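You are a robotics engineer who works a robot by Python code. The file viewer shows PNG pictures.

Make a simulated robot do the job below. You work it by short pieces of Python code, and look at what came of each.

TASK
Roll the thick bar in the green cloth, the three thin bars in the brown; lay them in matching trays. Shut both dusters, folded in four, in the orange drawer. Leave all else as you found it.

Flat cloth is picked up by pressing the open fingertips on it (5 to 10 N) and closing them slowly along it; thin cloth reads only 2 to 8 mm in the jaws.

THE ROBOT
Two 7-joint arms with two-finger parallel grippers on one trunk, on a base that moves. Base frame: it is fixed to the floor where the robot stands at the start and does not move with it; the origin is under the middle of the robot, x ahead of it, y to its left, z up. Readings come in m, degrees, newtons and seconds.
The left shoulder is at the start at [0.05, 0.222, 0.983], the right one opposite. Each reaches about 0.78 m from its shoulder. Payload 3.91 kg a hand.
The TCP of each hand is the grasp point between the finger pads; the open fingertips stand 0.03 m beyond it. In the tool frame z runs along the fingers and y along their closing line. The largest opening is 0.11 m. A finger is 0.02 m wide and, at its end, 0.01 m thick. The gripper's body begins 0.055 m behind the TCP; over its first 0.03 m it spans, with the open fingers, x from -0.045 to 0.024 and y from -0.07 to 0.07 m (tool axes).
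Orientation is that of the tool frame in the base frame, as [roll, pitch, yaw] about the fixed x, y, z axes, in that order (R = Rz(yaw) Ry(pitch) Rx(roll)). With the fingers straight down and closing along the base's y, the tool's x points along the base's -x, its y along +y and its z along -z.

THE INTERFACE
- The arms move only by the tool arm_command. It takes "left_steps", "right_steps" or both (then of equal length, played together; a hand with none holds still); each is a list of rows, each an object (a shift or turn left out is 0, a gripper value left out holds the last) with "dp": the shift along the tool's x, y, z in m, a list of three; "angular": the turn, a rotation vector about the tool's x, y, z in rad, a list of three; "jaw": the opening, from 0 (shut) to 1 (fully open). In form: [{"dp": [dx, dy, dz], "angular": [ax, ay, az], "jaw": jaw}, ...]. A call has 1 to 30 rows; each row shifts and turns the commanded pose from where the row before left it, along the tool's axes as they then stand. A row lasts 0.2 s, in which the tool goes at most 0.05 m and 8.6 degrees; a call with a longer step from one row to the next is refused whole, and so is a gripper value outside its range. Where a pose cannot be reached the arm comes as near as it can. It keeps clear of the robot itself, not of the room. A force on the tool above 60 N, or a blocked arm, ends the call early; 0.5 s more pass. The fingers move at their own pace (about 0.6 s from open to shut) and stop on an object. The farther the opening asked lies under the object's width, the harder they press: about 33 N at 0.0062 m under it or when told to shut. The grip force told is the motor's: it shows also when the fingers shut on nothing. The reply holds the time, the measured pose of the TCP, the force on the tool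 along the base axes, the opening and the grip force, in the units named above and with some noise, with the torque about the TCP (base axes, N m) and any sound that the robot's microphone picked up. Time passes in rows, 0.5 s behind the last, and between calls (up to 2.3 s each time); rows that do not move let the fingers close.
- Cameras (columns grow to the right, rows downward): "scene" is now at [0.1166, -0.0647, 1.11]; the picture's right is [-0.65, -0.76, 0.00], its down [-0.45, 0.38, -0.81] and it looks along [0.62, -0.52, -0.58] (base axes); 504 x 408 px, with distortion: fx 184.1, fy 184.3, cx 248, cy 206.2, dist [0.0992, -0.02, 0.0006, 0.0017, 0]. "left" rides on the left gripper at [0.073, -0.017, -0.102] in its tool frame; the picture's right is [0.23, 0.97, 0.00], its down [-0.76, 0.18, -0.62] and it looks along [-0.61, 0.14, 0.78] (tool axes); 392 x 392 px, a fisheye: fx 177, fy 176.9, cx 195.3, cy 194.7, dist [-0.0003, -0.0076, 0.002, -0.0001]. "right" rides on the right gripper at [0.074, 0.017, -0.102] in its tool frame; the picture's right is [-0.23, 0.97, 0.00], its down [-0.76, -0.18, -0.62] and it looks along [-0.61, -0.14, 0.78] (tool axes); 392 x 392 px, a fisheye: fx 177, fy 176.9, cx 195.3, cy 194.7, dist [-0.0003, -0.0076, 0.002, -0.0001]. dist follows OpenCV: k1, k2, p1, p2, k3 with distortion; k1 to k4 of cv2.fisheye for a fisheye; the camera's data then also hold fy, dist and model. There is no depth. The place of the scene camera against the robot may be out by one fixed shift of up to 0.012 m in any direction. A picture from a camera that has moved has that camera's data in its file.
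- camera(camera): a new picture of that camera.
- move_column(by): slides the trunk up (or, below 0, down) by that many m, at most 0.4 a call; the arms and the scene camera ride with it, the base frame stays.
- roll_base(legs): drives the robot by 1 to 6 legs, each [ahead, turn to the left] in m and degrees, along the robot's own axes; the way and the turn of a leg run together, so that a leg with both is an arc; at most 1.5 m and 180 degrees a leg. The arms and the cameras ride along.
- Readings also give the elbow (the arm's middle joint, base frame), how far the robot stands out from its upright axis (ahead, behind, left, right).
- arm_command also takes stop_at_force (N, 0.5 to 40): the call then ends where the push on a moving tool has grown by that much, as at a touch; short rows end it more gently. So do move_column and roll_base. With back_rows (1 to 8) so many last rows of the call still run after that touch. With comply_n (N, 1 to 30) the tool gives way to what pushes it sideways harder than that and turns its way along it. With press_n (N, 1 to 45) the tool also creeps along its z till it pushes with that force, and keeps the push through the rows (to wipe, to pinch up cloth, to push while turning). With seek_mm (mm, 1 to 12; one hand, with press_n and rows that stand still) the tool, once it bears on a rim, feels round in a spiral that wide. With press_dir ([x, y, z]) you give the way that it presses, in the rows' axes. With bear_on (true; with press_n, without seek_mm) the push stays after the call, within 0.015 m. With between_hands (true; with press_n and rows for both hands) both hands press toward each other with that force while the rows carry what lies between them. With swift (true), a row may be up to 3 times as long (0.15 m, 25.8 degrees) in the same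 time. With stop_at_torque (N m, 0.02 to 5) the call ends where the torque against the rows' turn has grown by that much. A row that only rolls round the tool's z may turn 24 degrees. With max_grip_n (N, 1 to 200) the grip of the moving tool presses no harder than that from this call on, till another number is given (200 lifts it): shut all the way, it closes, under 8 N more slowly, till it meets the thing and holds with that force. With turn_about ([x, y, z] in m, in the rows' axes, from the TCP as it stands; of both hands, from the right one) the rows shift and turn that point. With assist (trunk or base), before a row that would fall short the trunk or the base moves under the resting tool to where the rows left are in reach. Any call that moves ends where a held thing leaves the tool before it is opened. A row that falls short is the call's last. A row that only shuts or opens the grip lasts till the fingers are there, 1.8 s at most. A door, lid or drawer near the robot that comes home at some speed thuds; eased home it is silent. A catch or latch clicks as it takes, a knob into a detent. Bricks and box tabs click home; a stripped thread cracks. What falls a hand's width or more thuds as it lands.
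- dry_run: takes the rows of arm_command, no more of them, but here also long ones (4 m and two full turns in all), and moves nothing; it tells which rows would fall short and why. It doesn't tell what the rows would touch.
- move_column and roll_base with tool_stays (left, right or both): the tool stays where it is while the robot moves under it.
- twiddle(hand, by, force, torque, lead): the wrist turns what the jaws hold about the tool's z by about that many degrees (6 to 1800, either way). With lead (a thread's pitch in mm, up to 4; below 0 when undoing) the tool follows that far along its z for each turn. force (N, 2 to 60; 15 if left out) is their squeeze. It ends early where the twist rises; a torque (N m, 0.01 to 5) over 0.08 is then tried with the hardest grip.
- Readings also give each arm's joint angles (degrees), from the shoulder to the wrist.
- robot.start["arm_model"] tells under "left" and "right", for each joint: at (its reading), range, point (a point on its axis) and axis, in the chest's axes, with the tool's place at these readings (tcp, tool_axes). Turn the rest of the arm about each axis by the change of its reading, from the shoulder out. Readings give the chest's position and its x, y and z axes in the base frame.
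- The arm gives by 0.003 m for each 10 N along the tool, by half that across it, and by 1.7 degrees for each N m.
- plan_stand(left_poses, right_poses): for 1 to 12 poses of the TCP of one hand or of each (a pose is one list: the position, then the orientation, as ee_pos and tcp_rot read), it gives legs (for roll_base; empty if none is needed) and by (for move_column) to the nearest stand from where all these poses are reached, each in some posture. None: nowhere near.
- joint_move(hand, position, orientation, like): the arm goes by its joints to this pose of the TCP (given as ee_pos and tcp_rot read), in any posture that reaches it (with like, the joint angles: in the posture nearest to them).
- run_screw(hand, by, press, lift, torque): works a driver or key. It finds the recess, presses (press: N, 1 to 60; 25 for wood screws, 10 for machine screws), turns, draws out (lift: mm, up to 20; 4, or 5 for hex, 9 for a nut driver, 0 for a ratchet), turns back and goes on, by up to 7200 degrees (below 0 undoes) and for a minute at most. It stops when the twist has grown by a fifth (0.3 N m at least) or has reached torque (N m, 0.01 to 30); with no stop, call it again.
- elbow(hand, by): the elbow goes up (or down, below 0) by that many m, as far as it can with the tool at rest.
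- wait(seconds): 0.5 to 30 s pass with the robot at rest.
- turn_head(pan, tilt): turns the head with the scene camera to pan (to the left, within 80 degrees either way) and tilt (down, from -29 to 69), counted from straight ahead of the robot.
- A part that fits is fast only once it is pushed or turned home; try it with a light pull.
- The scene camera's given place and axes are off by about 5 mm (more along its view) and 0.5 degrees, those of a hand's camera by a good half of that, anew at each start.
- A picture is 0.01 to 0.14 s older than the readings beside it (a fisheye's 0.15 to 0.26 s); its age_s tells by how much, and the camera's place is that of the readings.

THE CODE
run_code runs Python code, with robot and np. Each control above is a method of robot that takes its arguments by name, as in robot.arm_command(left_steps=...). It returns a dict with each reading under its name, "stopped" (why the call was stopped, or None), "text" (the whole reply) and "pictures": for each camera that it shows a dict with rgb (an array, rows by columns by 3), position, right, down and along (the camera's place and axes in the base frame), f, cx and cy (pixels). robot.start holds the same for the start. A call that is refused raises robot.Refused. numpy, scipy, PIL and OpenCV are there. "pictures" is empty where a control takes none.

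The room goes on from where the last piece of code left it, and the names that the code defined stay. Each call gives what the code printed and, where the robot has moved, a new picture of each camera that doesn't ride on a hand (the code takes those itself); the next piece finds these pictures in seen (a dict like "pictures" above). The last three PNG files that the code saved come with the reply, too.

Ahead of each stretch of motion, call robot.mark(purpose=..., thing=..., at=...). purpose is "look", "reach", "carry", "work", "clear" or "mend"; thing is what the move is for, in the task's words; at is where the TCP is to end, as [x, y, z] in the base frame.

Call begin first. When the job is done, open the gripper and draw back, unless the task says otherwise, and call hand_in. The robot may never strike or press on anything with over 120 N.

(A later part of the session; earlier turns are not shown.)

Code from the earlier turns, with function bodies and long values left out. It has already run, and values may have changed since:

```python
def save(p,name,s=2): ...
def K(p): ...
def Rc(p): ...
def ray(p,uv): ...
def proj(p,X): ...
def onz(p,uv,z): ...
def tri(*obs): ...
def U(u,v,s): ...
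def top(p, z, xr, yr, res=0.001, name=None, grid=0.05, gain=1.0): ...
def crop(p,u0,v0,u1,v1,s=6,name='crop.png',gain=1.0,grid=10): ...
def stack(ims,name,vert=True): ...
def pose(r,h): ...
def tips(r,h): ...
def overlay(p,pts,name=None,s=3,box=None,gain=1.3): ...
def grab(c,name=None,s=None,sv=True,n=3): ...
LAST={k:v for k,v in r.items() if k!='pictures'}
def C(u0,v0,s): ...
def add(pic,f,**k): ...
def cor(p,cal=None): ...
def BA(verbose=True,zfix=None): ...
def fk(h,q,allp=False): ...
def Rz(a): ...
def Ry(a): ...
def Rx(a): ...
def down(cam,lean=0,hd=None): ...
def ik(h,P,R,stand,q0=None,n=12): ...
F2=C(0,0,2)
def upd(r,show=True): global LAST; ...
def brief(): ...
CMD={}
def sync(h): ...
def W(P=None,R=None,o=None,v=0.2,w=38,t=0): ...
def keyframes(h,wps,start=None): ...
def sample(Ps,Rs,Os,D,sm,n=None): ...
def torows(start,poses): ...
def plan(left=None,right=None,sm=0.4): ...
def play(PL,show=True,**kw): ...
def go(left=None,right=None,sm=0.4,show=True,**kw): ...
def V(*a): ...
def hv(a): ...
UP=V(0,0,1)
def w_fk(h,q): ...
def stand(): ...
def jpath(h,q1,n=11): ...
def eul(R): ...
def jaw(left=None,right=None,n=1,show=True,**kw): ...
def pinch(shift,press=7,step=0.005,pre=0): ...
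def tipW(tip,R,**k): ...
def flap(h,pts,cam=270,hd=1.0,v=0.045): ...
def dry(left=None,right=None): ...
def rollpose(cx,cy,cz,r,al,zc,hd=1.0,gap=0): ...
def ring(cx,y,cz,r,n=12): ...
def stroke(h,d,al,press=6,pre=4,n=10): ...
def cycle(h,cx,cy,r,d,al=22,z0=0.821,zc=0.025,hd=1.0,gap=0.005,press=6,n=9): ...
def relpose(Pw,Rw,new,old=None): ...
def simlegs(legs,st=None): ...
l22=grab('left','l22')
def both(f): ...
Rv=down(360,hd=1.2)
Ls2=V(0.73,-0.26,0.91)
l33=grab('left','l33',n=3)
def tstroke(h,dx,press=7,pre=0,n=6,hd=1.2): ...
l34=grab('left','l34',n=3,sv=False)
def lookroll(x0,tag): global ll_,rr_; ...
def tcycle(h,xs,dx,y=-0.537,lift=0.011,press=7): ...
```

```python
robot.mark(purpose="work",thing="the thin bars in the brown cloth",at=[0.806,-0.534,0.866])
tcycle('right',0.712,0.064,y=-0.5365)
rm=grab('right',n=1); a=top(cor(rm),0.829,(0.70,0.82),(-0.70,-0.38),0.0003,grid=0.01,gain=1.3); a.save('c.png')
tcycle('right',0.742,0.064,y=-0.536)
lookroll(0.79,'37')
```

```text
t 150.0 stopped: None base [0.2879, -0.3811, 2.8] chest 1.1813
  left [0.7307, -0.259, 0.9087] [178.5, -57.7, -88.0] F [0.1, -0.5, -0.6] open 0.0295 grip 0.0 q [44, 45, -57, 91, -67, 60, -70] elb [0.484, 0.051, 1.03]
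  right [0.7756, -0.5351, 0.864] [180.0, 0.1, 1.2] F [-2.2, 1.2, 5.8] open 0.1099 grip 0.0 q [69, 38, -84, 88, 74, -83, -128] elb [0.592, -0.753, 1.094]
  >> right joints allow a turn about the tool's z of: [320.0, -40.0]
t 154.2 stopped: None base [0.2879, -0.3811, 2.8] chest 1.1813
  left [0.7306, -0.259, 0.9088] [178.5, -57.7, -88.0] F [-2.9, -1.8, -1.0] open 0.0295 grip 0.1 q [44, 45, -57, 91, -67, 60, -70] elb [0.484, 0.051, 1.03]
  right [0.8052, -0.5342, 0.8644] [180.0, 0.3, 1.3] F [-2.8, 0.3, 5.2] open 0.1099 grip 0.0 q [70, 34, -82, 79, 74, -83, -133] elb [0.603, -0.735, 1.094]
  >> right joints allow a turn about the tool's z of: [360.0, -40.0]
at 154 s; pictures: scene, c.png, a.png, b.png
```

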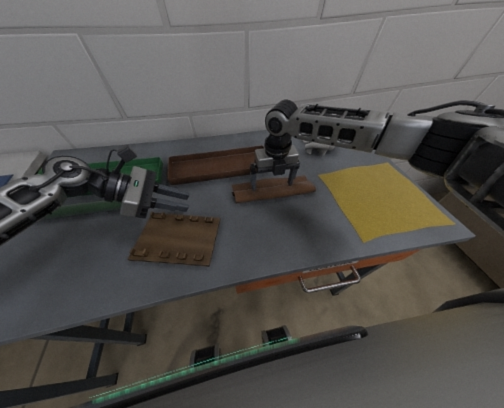

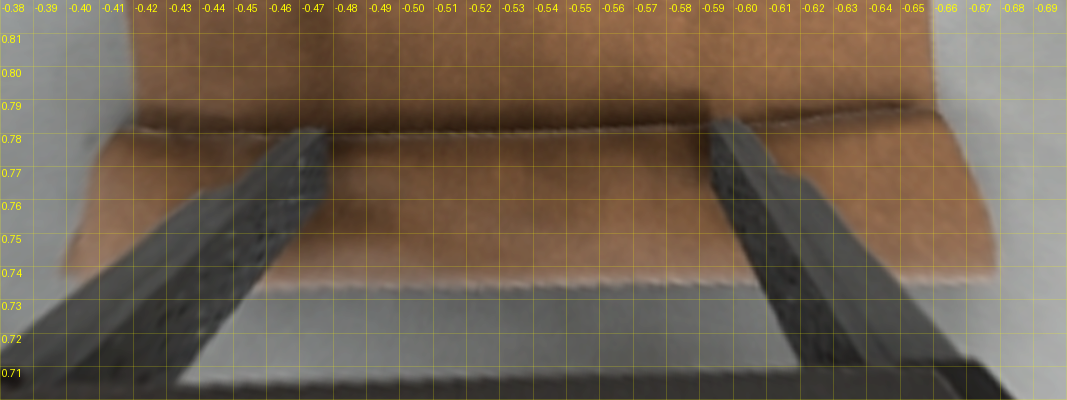

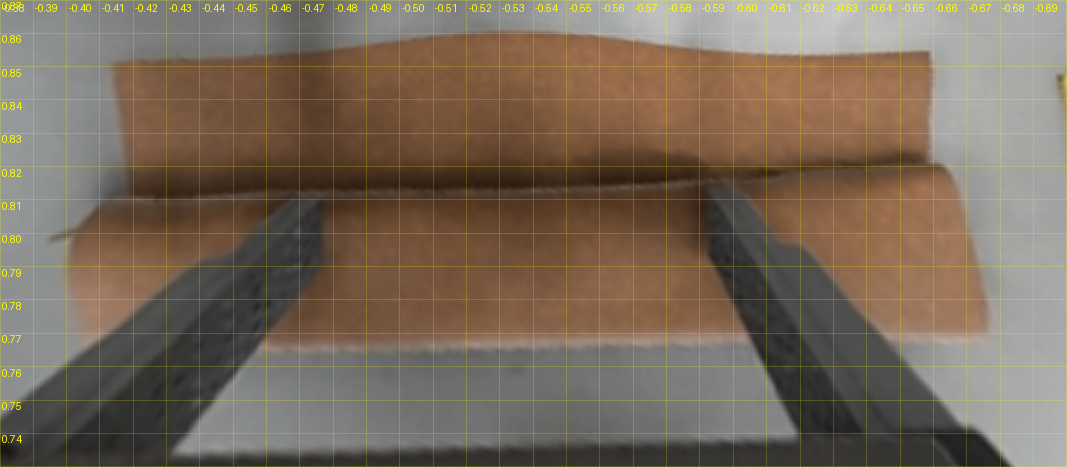

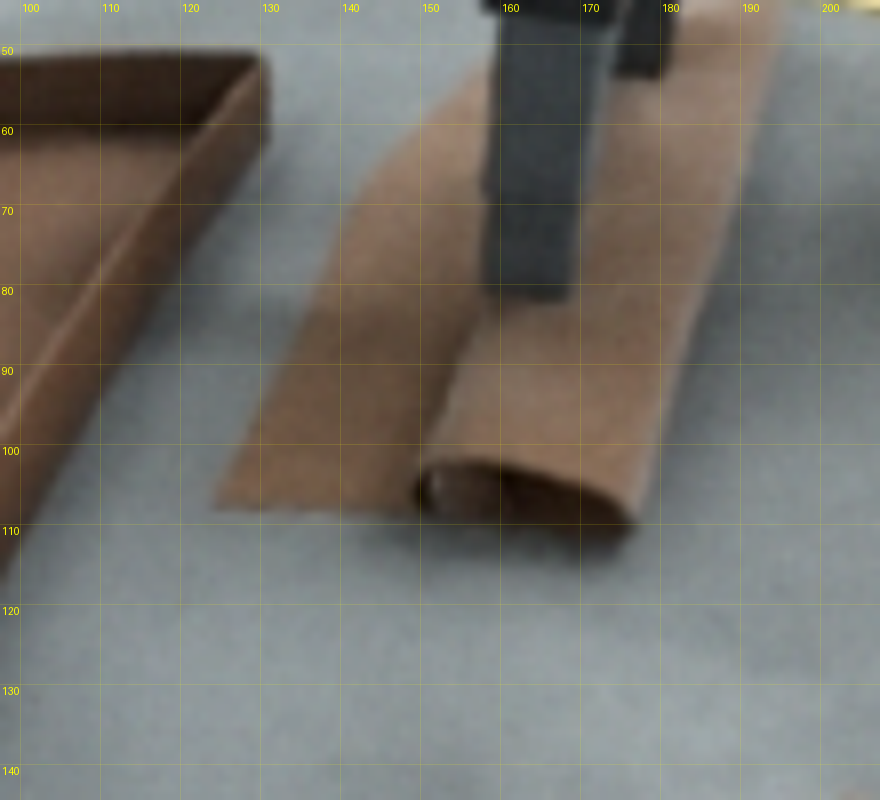

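```python
robot.mark(purpose="work",thing="the thin bars in the brown cloth",at=[0.86,-0.533,0.866])
tcycle('right',0.773,0.06,y=-0.535)
tcycle('right',0.803,0.054,y=-0.5345)
lookroll(0.845,'38')
print(tri((cor(l22),F2(646,168)),(cor(l33),F2(718,278))))
save(ll_,'c.png',2)
```

```text
t 158.3 stopped: None base [0.2879, -0.3811, 2.8] chest 1.1813
  left [0.7306, -0.259, 0.9089] [178.5, -57.7, -88.0] F [-0.2, -0.6, -1.2] open 0.0295 grip 0.0 q [44, 45, -57, 91, -67, 60, -70] elb [0.484, 0.051, 1.031]
  right [0.8337, -0.5338, 0.8649] [179.8, 0.0, 1.2] F [-2.6, 0.2, 6.0] open 0.1099 grip 0.0 q [70, 29, -81, 70, 74, -83, -138] elb [0.613, -0.715, 1.094]
  >> right joints allow a turn about the tool's z of: [360.0, -30.0]
t 162.6 stopped: None base [0.2879, -0.3811, 2.8] chest 1.1813
  left [0.7306, -0.2589, 0.9089] [178.5, -57.7, -88.0] F [-1.3, -2.1, -0.3] open 0.0295 grip 0.0 q [44, 45, -57, 91, -67, 60, -70] elb [0.484, 0.051, 1.031]
  right [0.8566, -0.5336, 0.865] [-179.9, -0.1, 1.3] F [-1.4, 1.4, 6.6] open 0.1099 grip 0.1 q [71, 25, -80, 61, 74, -83, -143] elb [0.62, -0.695, 1.094]
  >> right joints allow a turn about the tool's z of: [360.0, -30.0]
(array([ 0.2912, -0.5232,  0.8637]), [array([ 0.6, -1. ]), array([-0.9,  1.3])])
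at 163 s; pictures: scene, a.png, b.png, c.png
```

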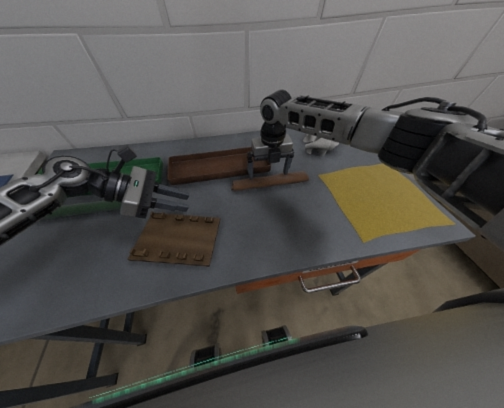

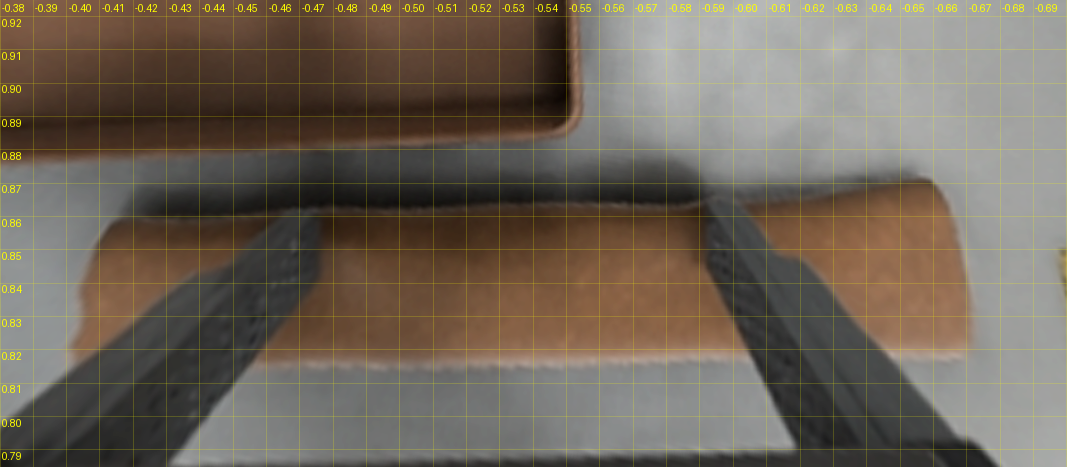

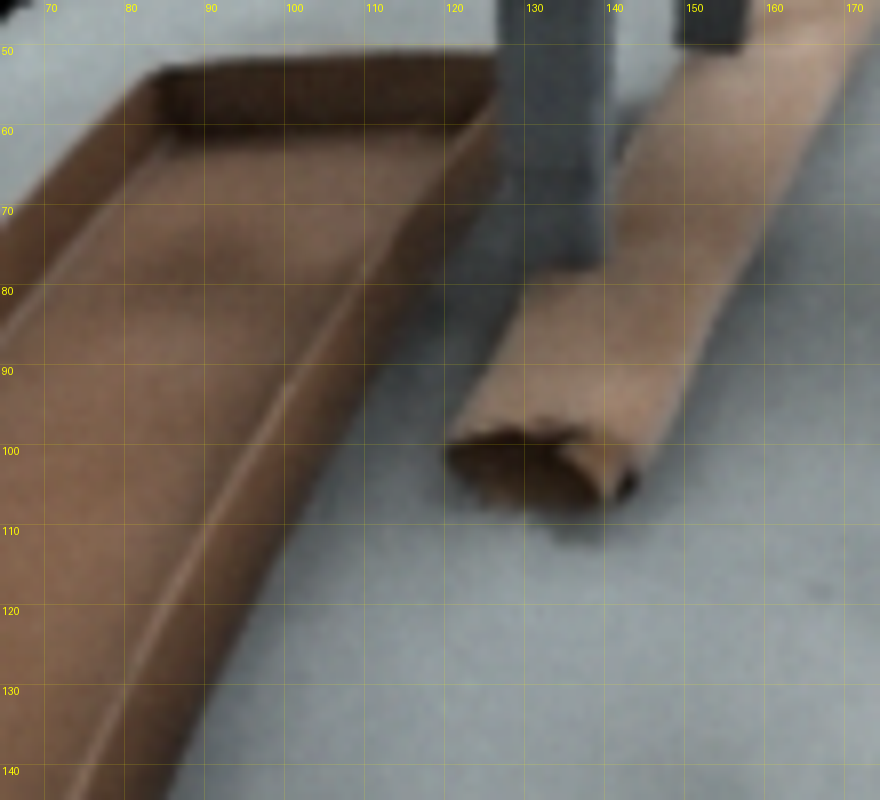

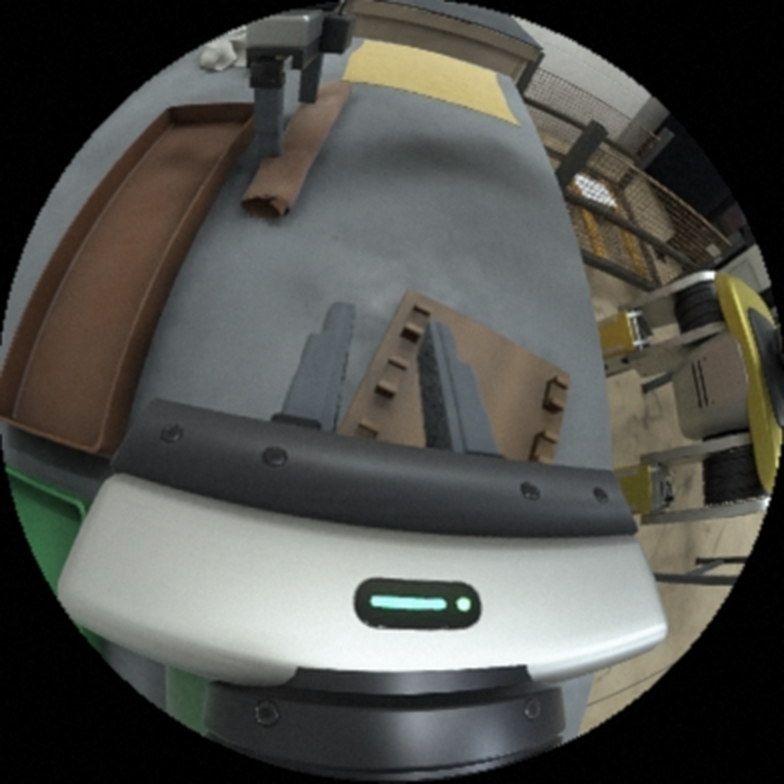

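```python
gb=V(0.839,-0.536,0.8525); gg=V(0.820,0.027,0.856)
Rq2=down(270,hd=1.4)
P=CMD['right'][0]
pR=[W(P+UP*0.02,v=0.08),W(gb+UP*0.05,Rq2,0.062),W(gb+UP*0.025,v=0.08)]
pL=[W(Ls2+V(0,0.02,0.015)),W(gg+UP*0.07,Rq2,0.054),W(gg+UP*0.04,v=0.08)]
dry(left=pL+[W(gg)],right=pR+[W(gb)])
robot.mark(purpose="reach",thing="the two rolls",at=gb.tolist())
go(left=pL,right=pR,sm=0.3)
r39=grab('right','r39',n=2); l39=grab('left','l39',n=2); s39=grab('scene','s39',sv=False)
stack([top(cor(l39),0.835,(0.76,0.92),(-0.14,0.2),0.0004,grid=0.01,gain=1.3),top(cor(s39),0.835,(0.76,0.92),(-0.14,0.2),0.0004,grid=0.01,gain=1.6),top(cor(r39),0.829,(0.76,0.92),(-0.70,-0.36),0.0004,grid=0.01,gain=1.3)],'a.png')
```

```text
every row is in reach
t 166.4 stopped: None base [0.2879, -0.3811, 2.8] chest 1.1805
  left [0.8209, 0.0284, 0.8964] [-179.5, 0.3, -88.5] F [1.4, -0.9, 2.8] open 0.0535 grip 0.2 q [70, 45, -72, 59, -104, 86, -80] elb [0.533, 0.053, 1.111]
  right [0.839, -0.5354, 0.8743] [-179.6, -0.4, -88.8] F [0.3, 0.7, 1.1] open 0.0619 grip 0.0 q [67, 28, -72, 70, 68, -88, -50] elb [0.609, -0.71, 1.079]
  >> left joints allow a turn about the tool's z of: [90.0, -250.0]
  >> right joints allow a turn about the tool's z of: [270.0, -120.0]
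at 166 s; pictures: scene, r39.png, l39.png, a.png
```

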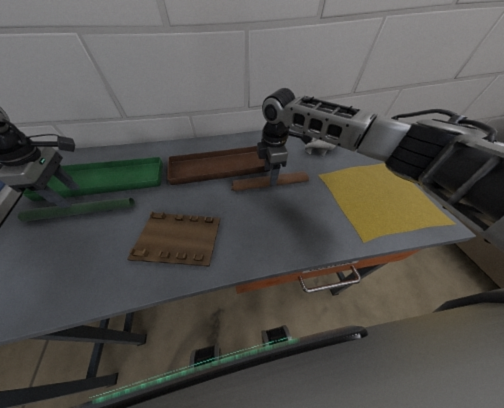

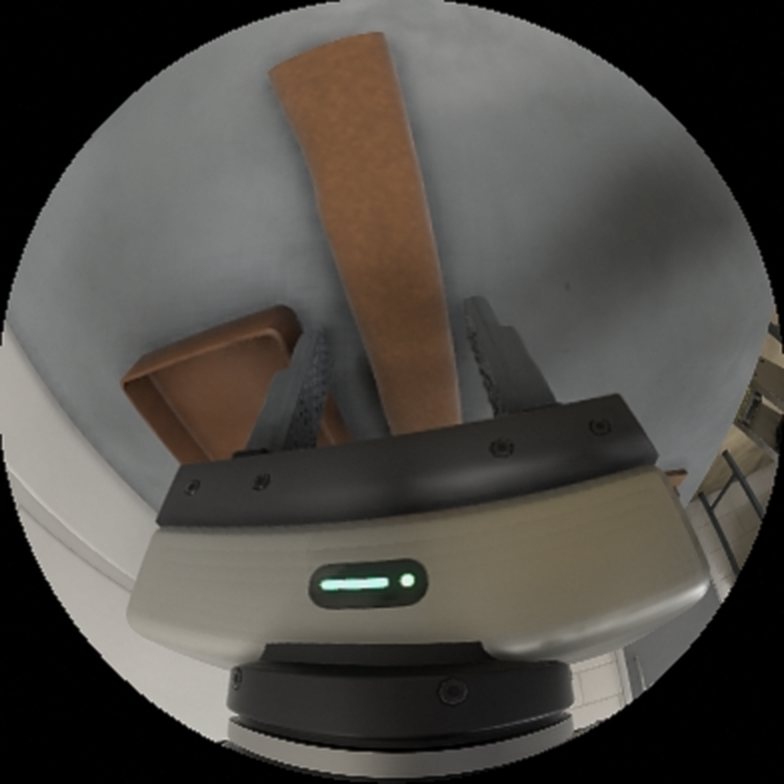

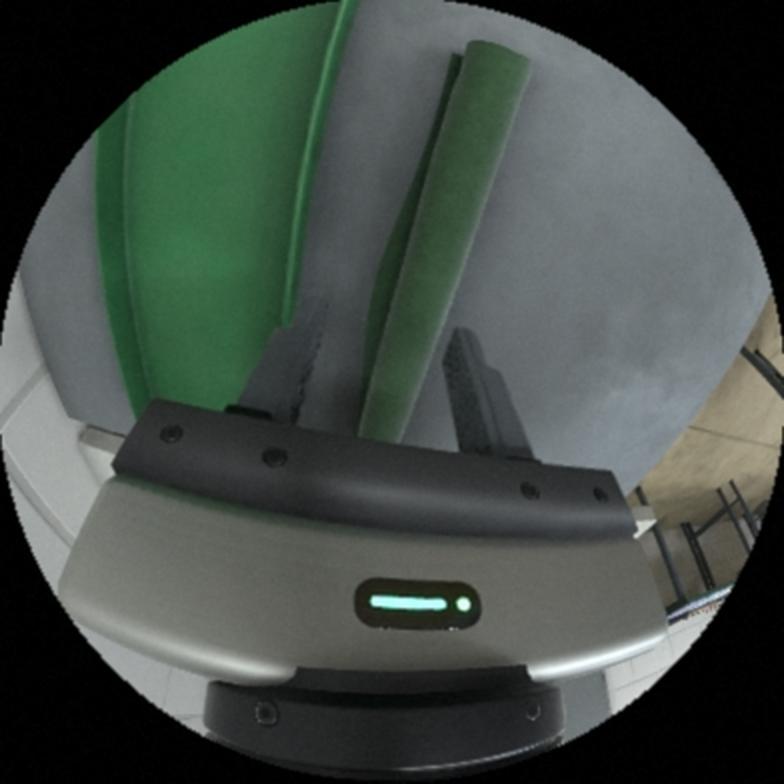

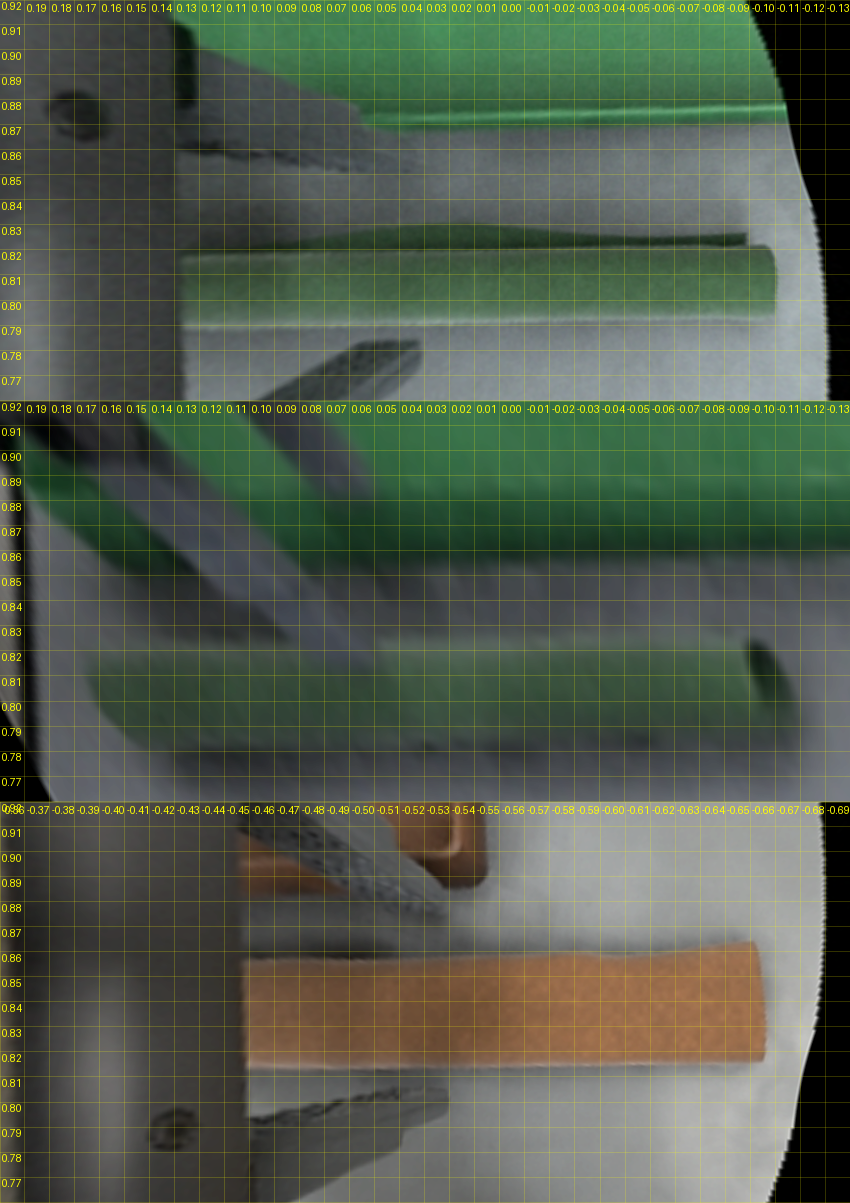

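```python
gb=V(0.836,-0.536,0.8535); gg=V(0.805,0.026,0.856)
robot.mark(purpose="reach",thing="the two rolls",at=gb.tolist())
go(left=[W(gg+UP*0.025,v=0.08),W(gg,v=0.06)],right=[W(gb+UP*0.015,v=0.08),W(gb,v=0.06)],sm=0.25)
jaw(left=0,right=0,max_grip_n=22)
r40=grab('right','r40',n=1); l40=grab('left','l40',n=1)
```

```text
t 167.8 stopped: None base [0.2879, -0.3811, 2.8] chest 1.1805
  left [0.806, 0.0273, 0.8562] [-179.5, 0.2, -88.5] F [-1.6, -0.7, 0.5] open 0.0535 grip 0.0 q [66, 47, -73, 61, -104, 81, -78] elb [0.522, 0.058, 1.095]
  right [0.8364, -0.5359, 0.8504] [-179.6, -0.4, -88.8] F [1.4, 0.0, 0.7] open 0.0619 grip 0.1 q [65, 28, -73, 68, 67, -86, -50] elb [0.606, -0.708, 1.069]
  >> left joints allow a turn about the tool's z of: [90.0, -250.0]
  >> right joints allow a turn about the tool's z of: [270.0, -120.0]
t 169.4 stopped: None base [0.2879, -0.3811, 2.8] chest 1.1805
  left [0.8057, 0.0274, 0.8561] [-179.6, 0.2, -88.6] F [0.9, -1.1, 1.1] open 0.0276 grip 20.1 q [66, 47, -73, 61, -104, 81, -78] elb [0.521, 0.058, 1.095]
  right [0.8367, -0.536, 0.8505] [-179.8, -0.3, -88.8] F [0.5, -0.2, 0.7] open 0.0391 grip 19.4 q [65, 28, -73, 68, 67, -86, -51] elb [0.606, -0.708, 1.069]
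  >> left joints allow a turn about the tool's z of: [90.0, -250.0]
  >> right joints allow a turn about the tool's z of: [270.0, -120.0]
at 169 s; pictures: scene, r40.png, l40.png
```

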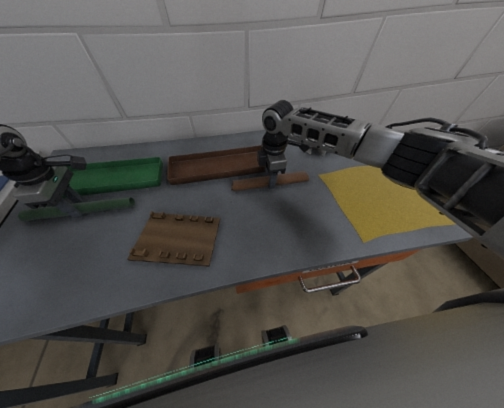

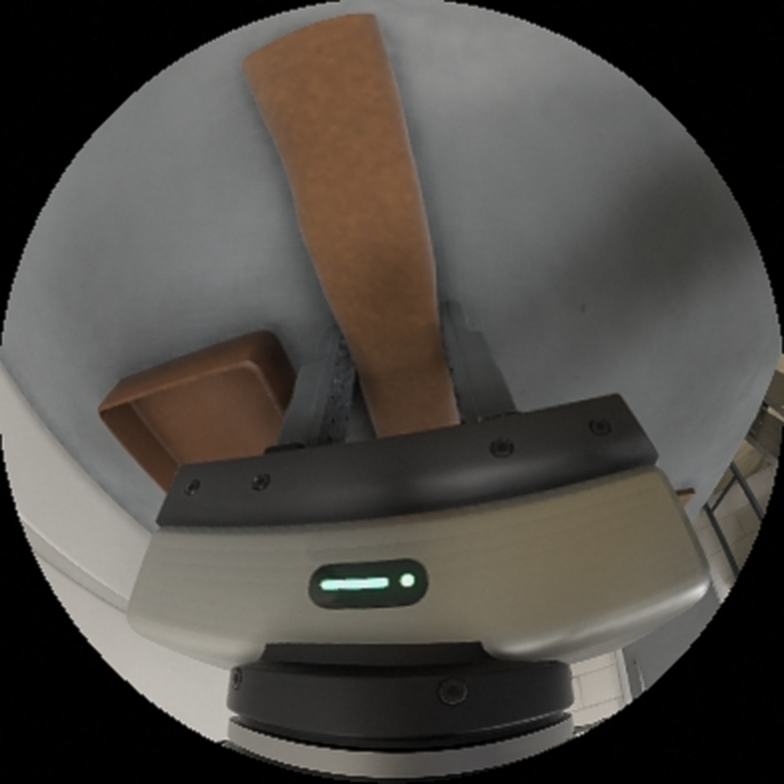

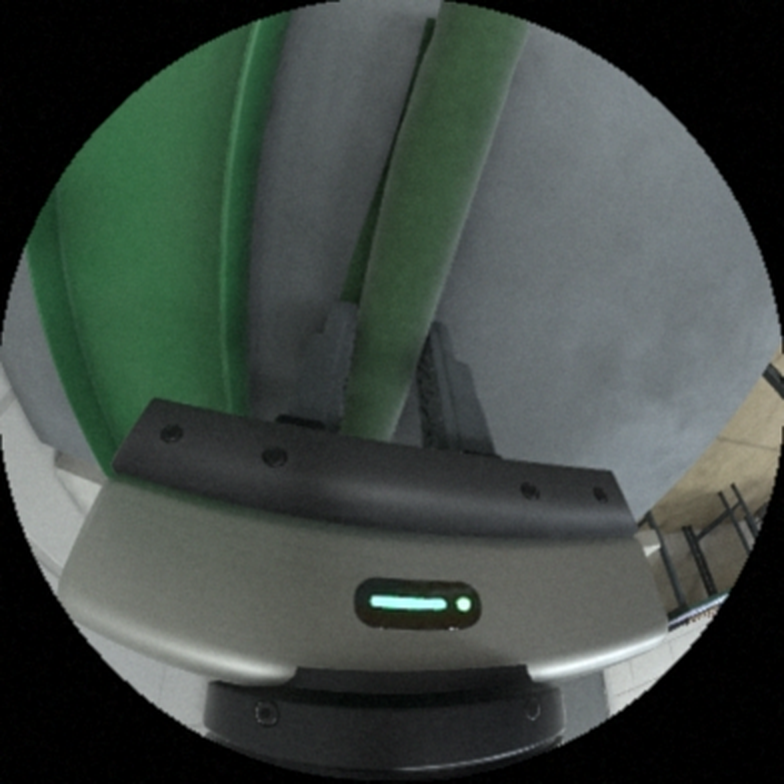

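```python
robot.mark(purpose="carry",thing="the two rolls, to their trays",at=[0.93,-0.38,0.86])
go(left=[W(gg+UP*0.04,v=0.08),W(V(0.86,0.005,0.935),down(270,12,1.9),v=0.12)],right=[W(gb+UP*0.04,v=0.08),W(V(0.86,-0.42,0.932),down(270,12,2.5),v=0.12)])
assert LAST['left_opening']>0.02 and LAST['right_opening']>0.02
upd(robot.roll_base(legs=[[0.07,0]])); sync('left'); sync('right')
CMD['left'][2]=CMD['right'][2]=0
r41=grab('right','r41',n=1); l41=grab('left','l41',n=1); s41=grab('scene','s41')
```

```text
t 170.8 stopped: stopped in row 5 (right hand): the held thing left the tool; the commanded pose is now the measured one base [0.2879, -0.3811, 2.8] chest 1.1821
  left [0.8183, 0.0225, 0.9048] [-177.2, 0.1, -88.6] F [1.0, -1.4, -6.4] open 0.0276 grip 19.6 q [70, 48, -71, 64, -104, 84, -76] elb [0.523, 0.062, 1.114]
  right [0.8418, -0.5087, 0.8989] [-177.0, -0.1, -88.4] F [0.8, -1.2, 1.3] open 0.0086 grip 0.1 q [69, 26, -73, 72, 68, -89, -46] elb [0.616, -0.701, 1.089]
  >> left joints allow a turn about the tool's z of: [90.0, -250.0]
  >> right joints allow a turn about the tool's z of: [260.0, -120.0]
  >> stopped in row 5 (right hand): the held thing left the tool; the commanded pose is now the measured one
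Traceback (most recent call last):
  File "code64", line 4, in <module>
    assert LAST['left_opening']>0.02 and LAST['right_opening']>0.02
           ^^^^^^^^^^^^^^^^^^^^^^^^^^^^^^^^^^^^^^^^^^^^^^^^^^^^^^^^
AssertionError
at 171 s; pictures: scene
```

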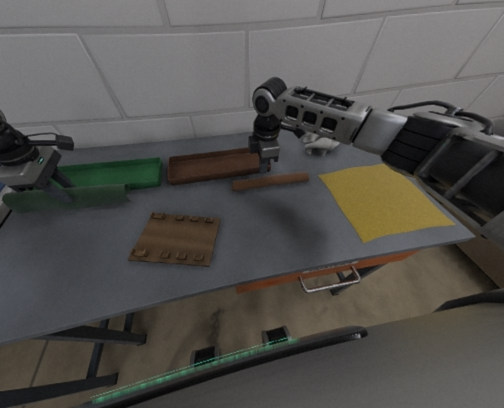

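```python
print(LAST['text'][-400:])
CMD['left'][2]=0; CMD['right'][2]=0.0086
r41=grab('right','r41',n=2); l41=grab('left','l41',n=1); s41=grab('scene','s41',sv=False)
stack([top(cor(r41),0.829,(0.76,0.92),(-0.70,-0.36),0.0004,grid=0.01,gain=1.3),crop(s41,0,160,330,230,4,None,1.8)],'a.png')
```

```text
-120.0]
trunk travel left (down, up): [-0.424, 0.058]
robot x, y, heading: [0.2879, -0.3811, 2.8]
stands out: [0.6, 0.29, 0.5, 0.41]
chest position: [0.2919, -0.3792, 1.1821]
chest axes: [[0.9989, 0.0477, -0.0007], [-0.0477, 0.9989, -0.0005], [0.0007, 0.0005, 1.0]]
head pan, tilt: [-12.0, 52.0]
stopped in row 5 (right hand): the held thing left the tool; the commanded pose is now the measured one
at 171 s; pictures: r41.png, l41.png, a.png
```

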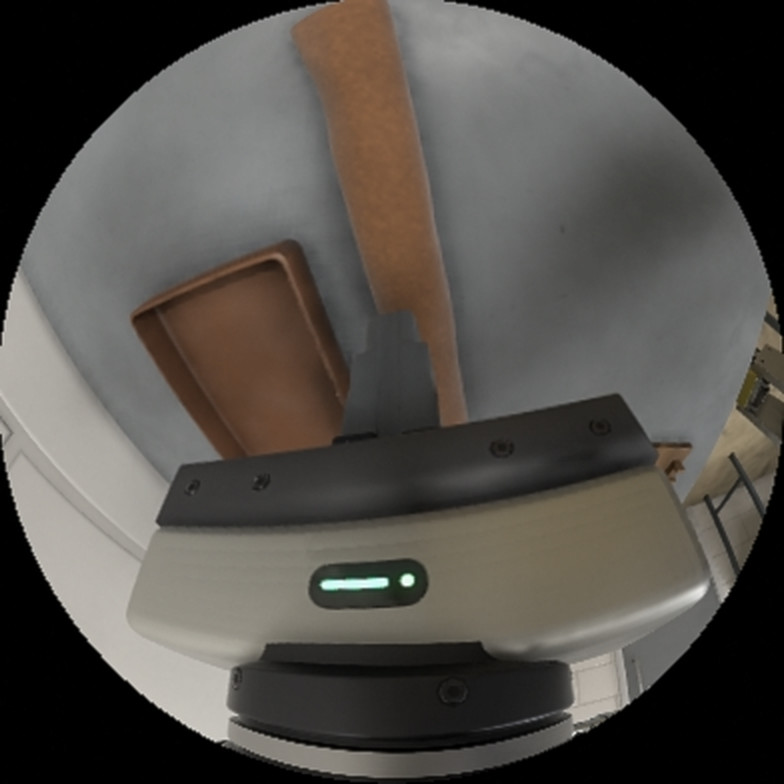

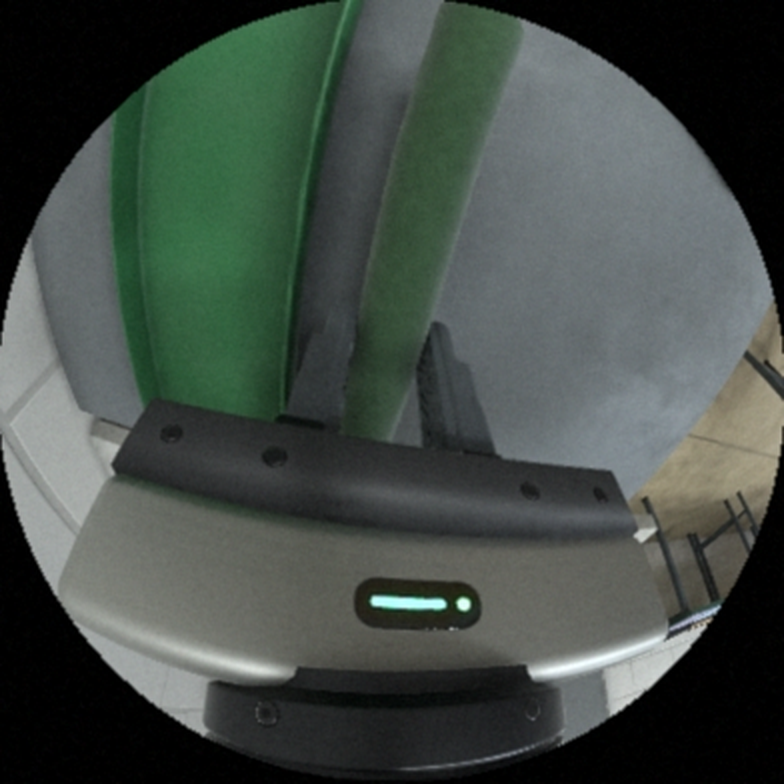

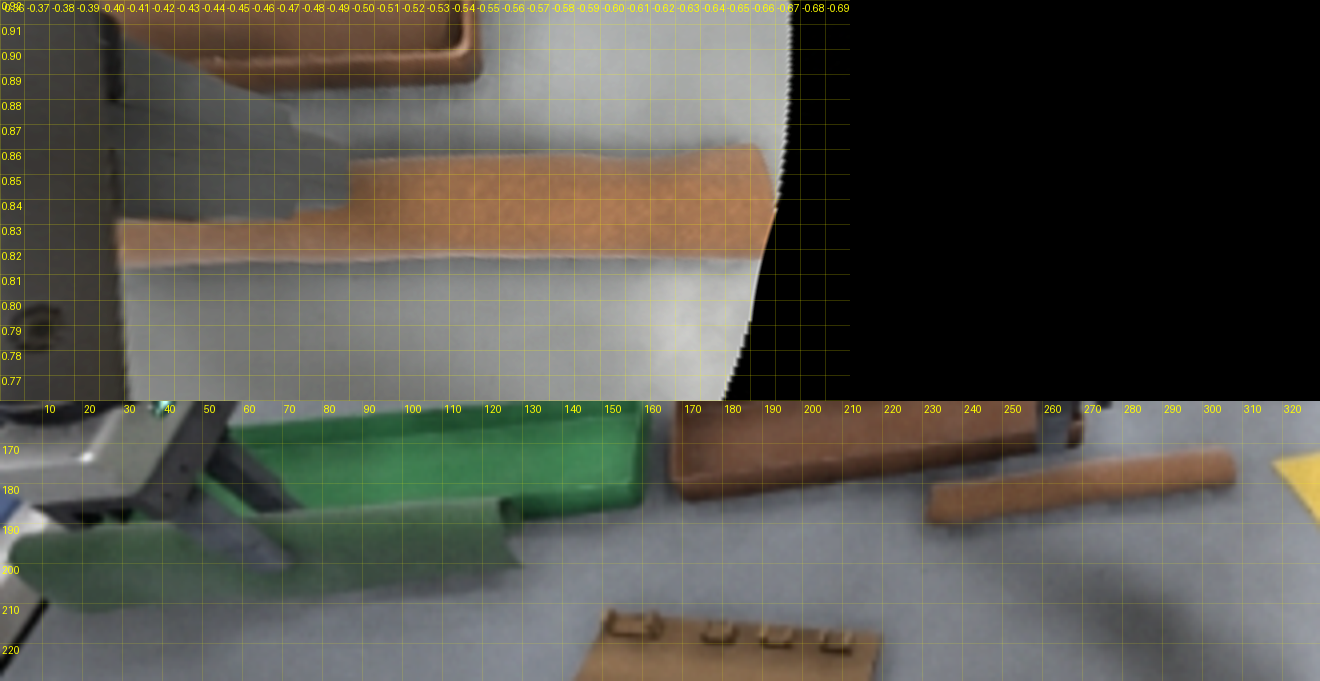

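```python
robot.mark(purpose="carry",thing="the green roll",at=[0.925,0.0,0.86])
go(left=[W(V(0.835,0.015,0.93),down(270,8,1.9),v=0.1),W(V(0.885,-0.002,0.935),down(270,16,1.9),v=0.12)],right=[W(t=0.1),W(V(0.766,-0.539,0.895),Rq2,0.06)],show=False,max_grip_n=200)
upd(robot.roll_base(legs=[[0.07,0]])); sync('left'); sync('right')
l42=grab('left','l42',n=2); s42=grab('scene','s42')
top(cor(l42),0.843,(0.84,1.04),(-0.2,0.2),0.0005,'a.png',grid=0.02,gain=1.3)
```

```text
t 176.4 stopped: None base [0.3618, -0.375, 2.7] chest 1.1821
  left [0.9549, 0.0011, 0.9355] [-164.1, 0.2, -88.1] F [0.3, -1.1, -7.0] open 0.0271 grip 32.1 q [73, 42, -70, 60, -110, 75, -75] elb [0.617, 0.044, 1.12]
  right [0.8363, -0.5358, 0.8947] [179.9, 0.0, -88.4] F [0.4, -0.2, 1.3] open 0.0595 grip 0.1 q [64, 39, -71, 94, 70, -93, -38] elb [0.651, -0.758, 1.079]
at 177 s; pictures: scene, l42.png, s42.png, a.png
```

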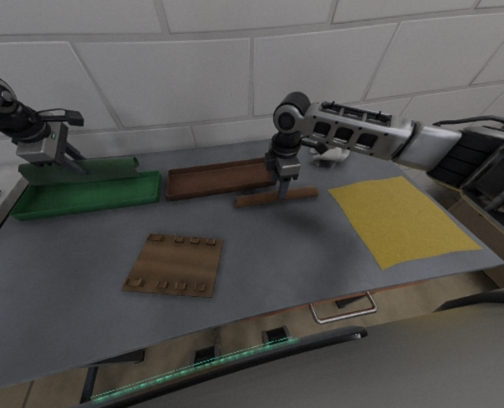

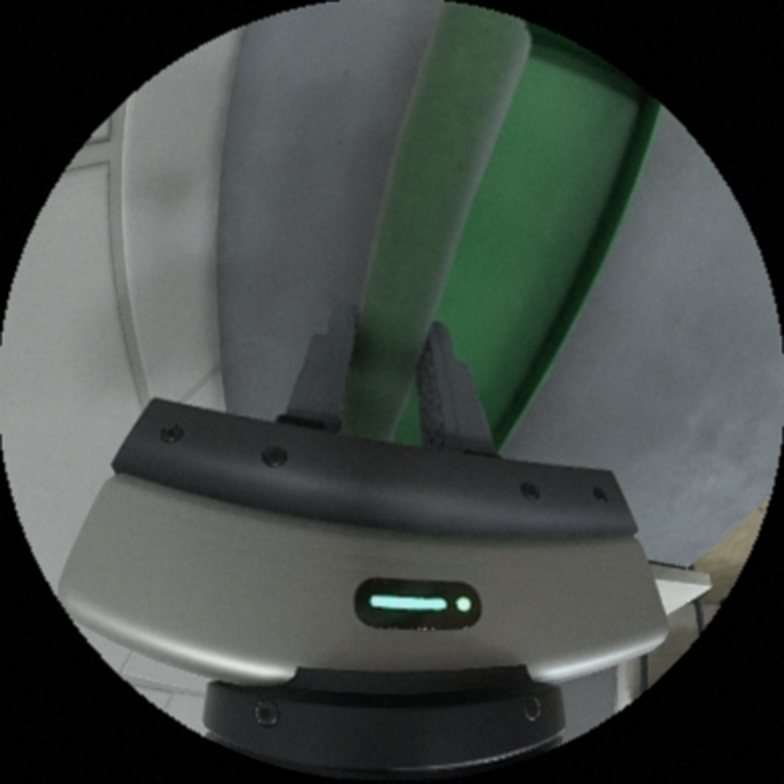

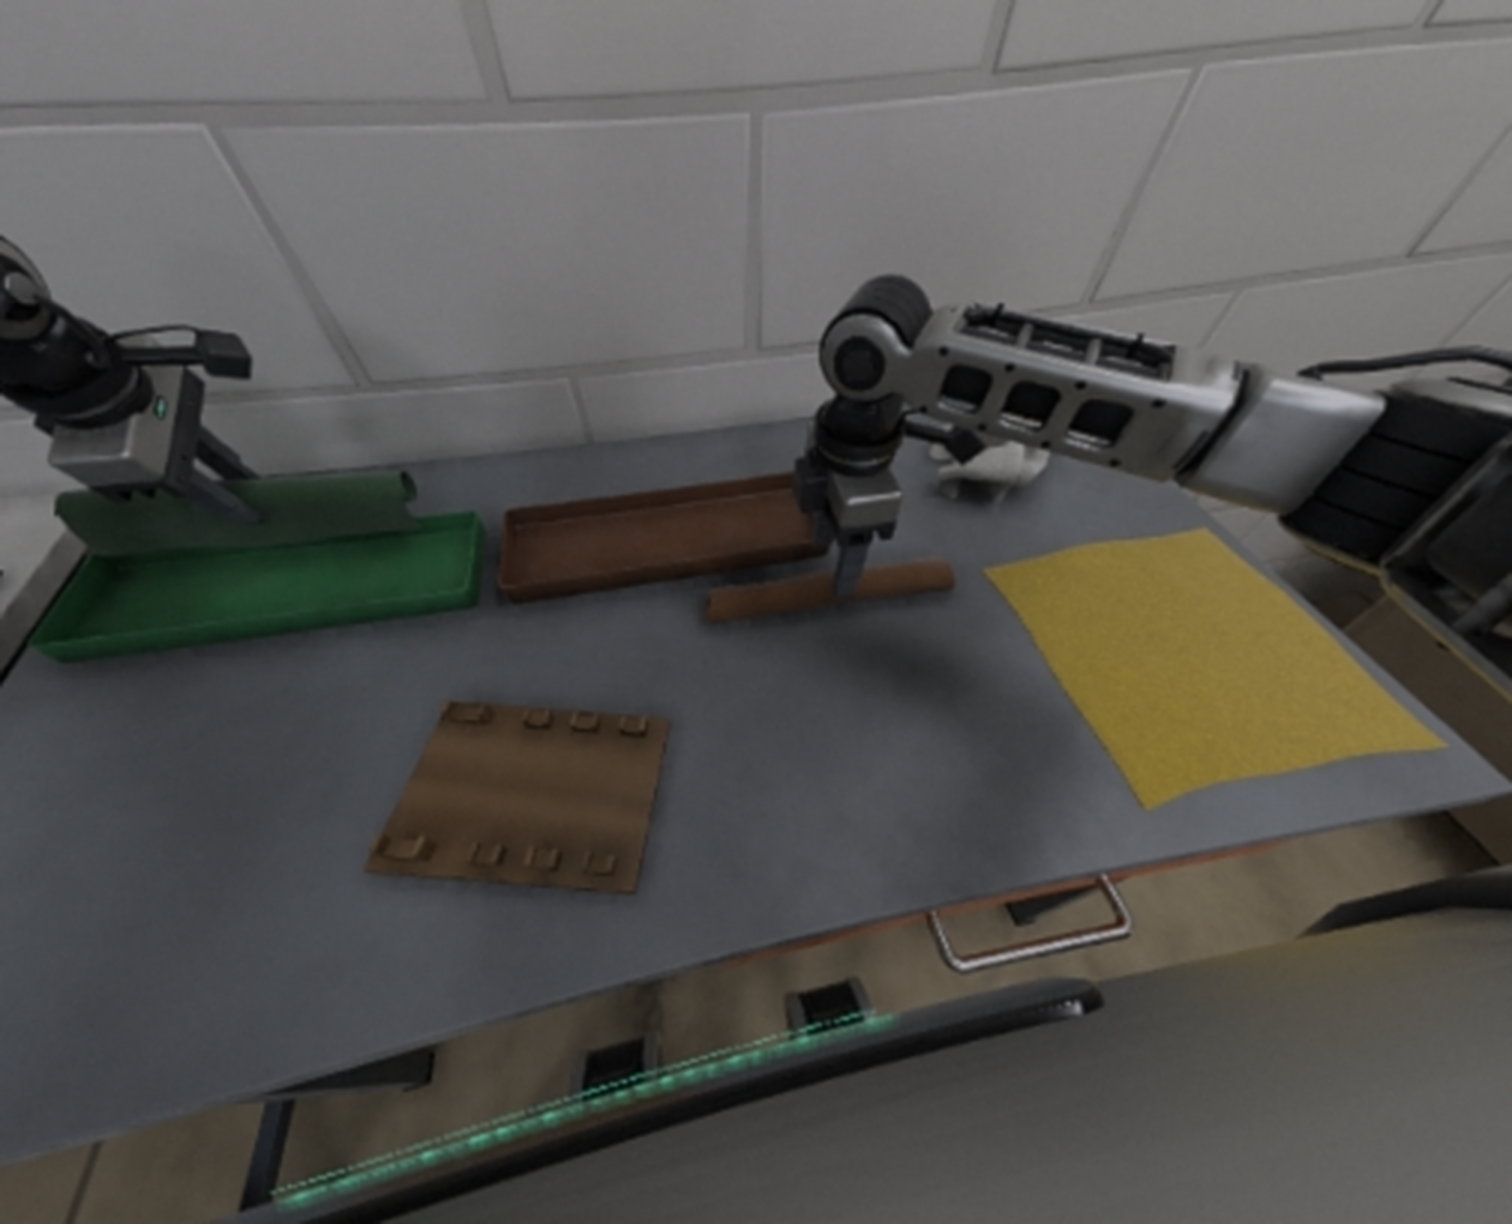

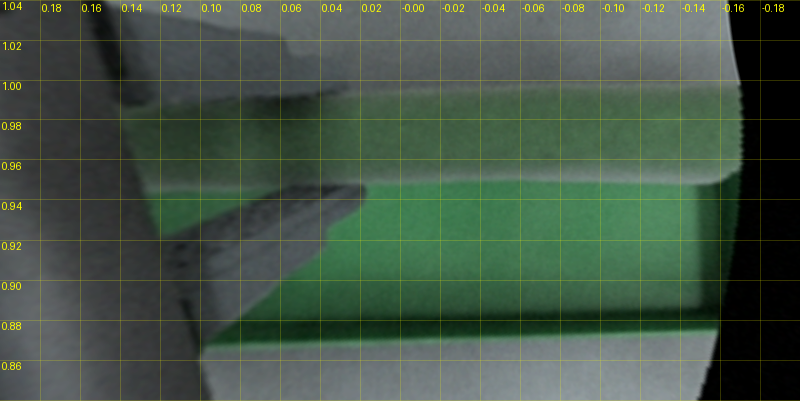

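```python
def cW(c,R,d,**k): return W(np.array(c,float)-R[:,2]*d,R,**k)
pL=[cW([0.961,0.001,0.874],down(270,16,1.9),0.022,v=0.08),cW([0.945,0.001,0.851],down(270,8,1.9),0.022,v=0.05),cW([0.924,0.0,0.8425],down(270,0,1.9),0.022,v=0.05)]
dry(left=pL)
robot.mark(purpose="carry",thing="the green roll",at=[0.924,0.0,0.86])
go(left=pL,sm=0.3,show=False)
go(left=[W(CMD['left'][0]-UP*0.012,v=0.012)],sm=0.05,stop_at_force=6)
l43=grab('left','l43',n=2); s43=grab('scene','s43',sv=False); crop(s43,0,140,180,230,7,'a.png',1.8)
```

```text
every row is in reach
t 181.0 stopped: stopped in row 5 (left hand): the force on the tool changed by as much as was asked; the commanded pose now lies on the row's line, as far along as the tool got base [0.3613, -0.3751, 2.7] chest 1.1822
  left [0.924, 0.0001, 0.8606] [-179.9, -0.1, -88.2] F [2.8, 1.2, -4.7] open 0.0271 grip 31.4 q [70, 33, -73, 43, -106, 81, -83] elb [0.639, 0.007, 1.098]
  right [0.8353, -0.5359, 0.895] [179.9, 0.0, -88.4] F [-0.6, -1.1, -0.1] open 0.0595 grip 0.0 q [64, 39, -71, 94, 70, -93, -38] elb [0.65, -0.758, 1.079]
  >> left joints allow a turn about the tool's z of: [90.0, -260.0]
  >> stopped in row 5 (left hand): the force on the tool changed by as much as was asked; the commanded pose now lies on the row's line, as far along as the tool got
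at 181 s; pictures: scene, l43.png, a.png
```

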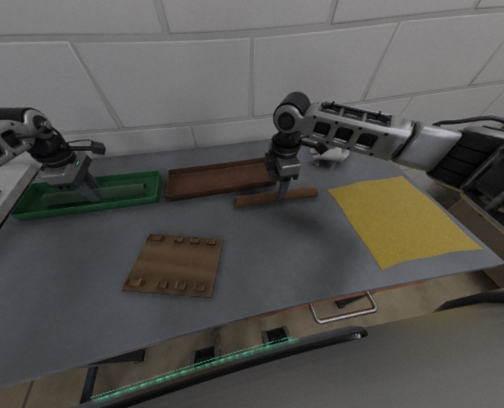

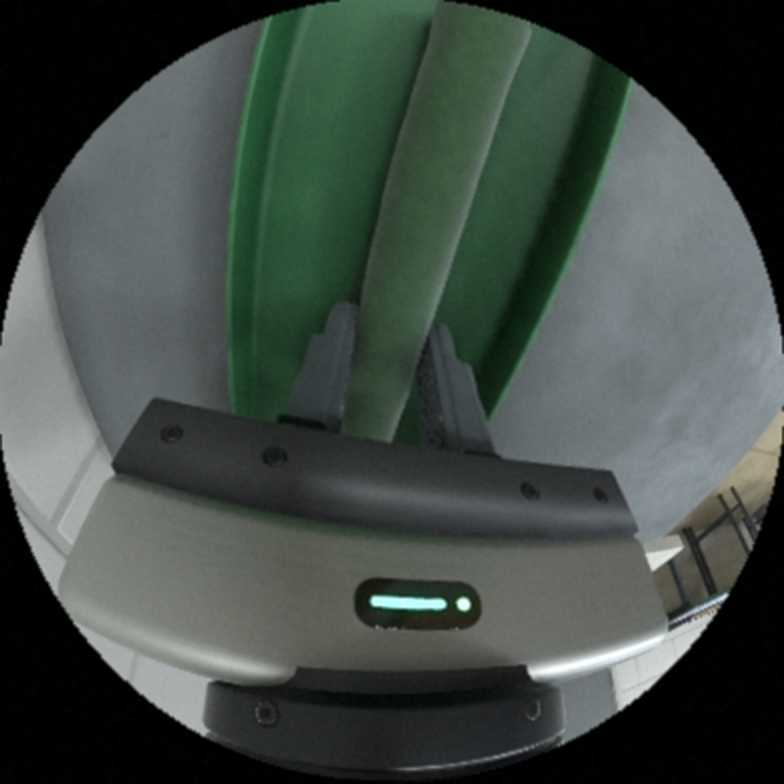

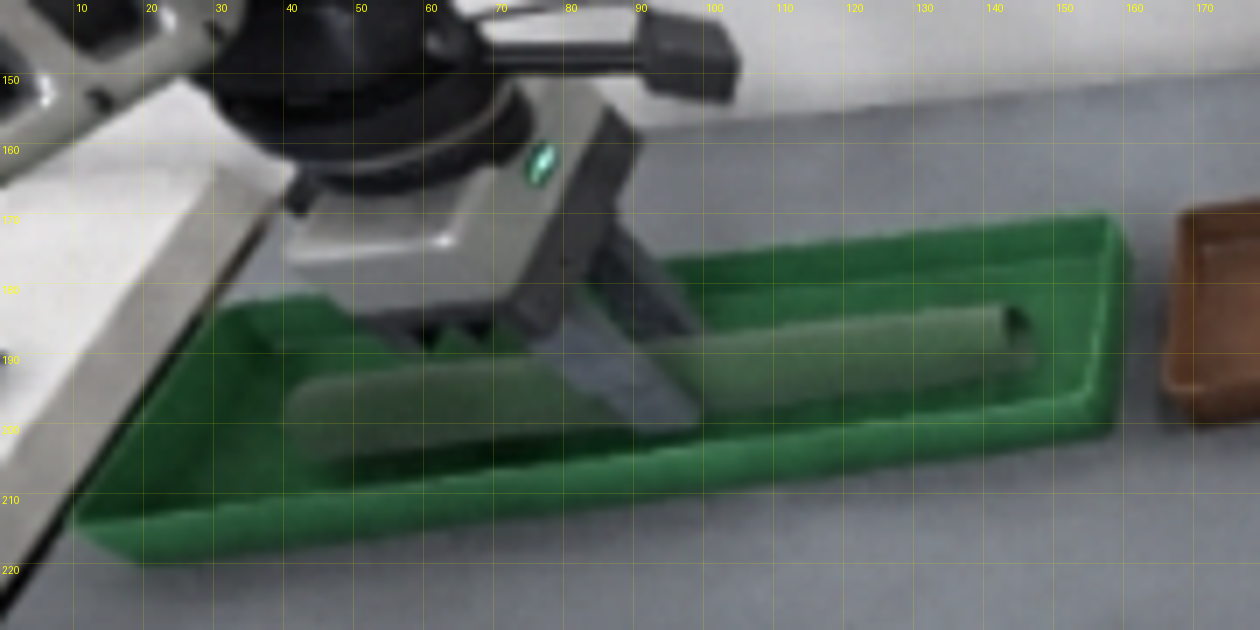

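```python
robot.mark(purpose="clear",thing="the green roll",at=[0.92,-0.01,0.92])
jaw(left=0.039,n=1,show=False) if False else None
CMD['left'][2]=0.027; jaw(left=0.039,n=2,show=False)
l44=grab('left','l44',n=1,sv=False)
robot.mark(purpose="mend",thing="the brown roll",at=[0.836,-0.536,0.851])
P=CMD['left'][0]; Ls3=V(0.85,-0.25,0.915); RLs3=Rx(-55)@Rq2
pL=[W(P+UP*0.05,v=0.08),W(Ls3,RLs3,0.056)]
pR=[W(t=0.1),W(V(0.836,-0.536,0.8545),Rq2,v=0.06)]
dry(left=pL,right=pR)
go(left=pL,right=pR,sm=0.3)
l45=grab('left','l45',n=3); s45=grab('scene','s45',sv=False)
stack([crop(s45,0,150,180,230,5,None,1.8),crop(l45,150,40,250,150,6,None,1.4)],'a.png',False)
```

```text
every row is in reach
t 184.9 stopped: None base [0.3613, -0.3751, 2.7] chest 1.1821
  left [0.8509, -0.251, 0.9143] [178.3, -54.8, -87.6] F [-1.7, -1.0, 0.4] open 0.0564 grip 0.1 q [49, 37, -53, 78, -72, 68, -71] elb [0.587, 0.023, 1.028]
  right [0.8352, -0.5363, 0.8547] [-180.0, 0.0, -88.4] F [2.5, -1.3, 0.0] open 0.0595 grip 0.1 q [60, 38, -73, 91, 67, -88, -39] elb [0.645, -0.753, 1.063]
  >> left joints allow a turn about the tool's z of: [100.0, -290.0]
  >> right joints allow a turn about the tool's z of: [240.0, -130.0]
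at 185 s; pictures: scene, l45.png, a.png
```

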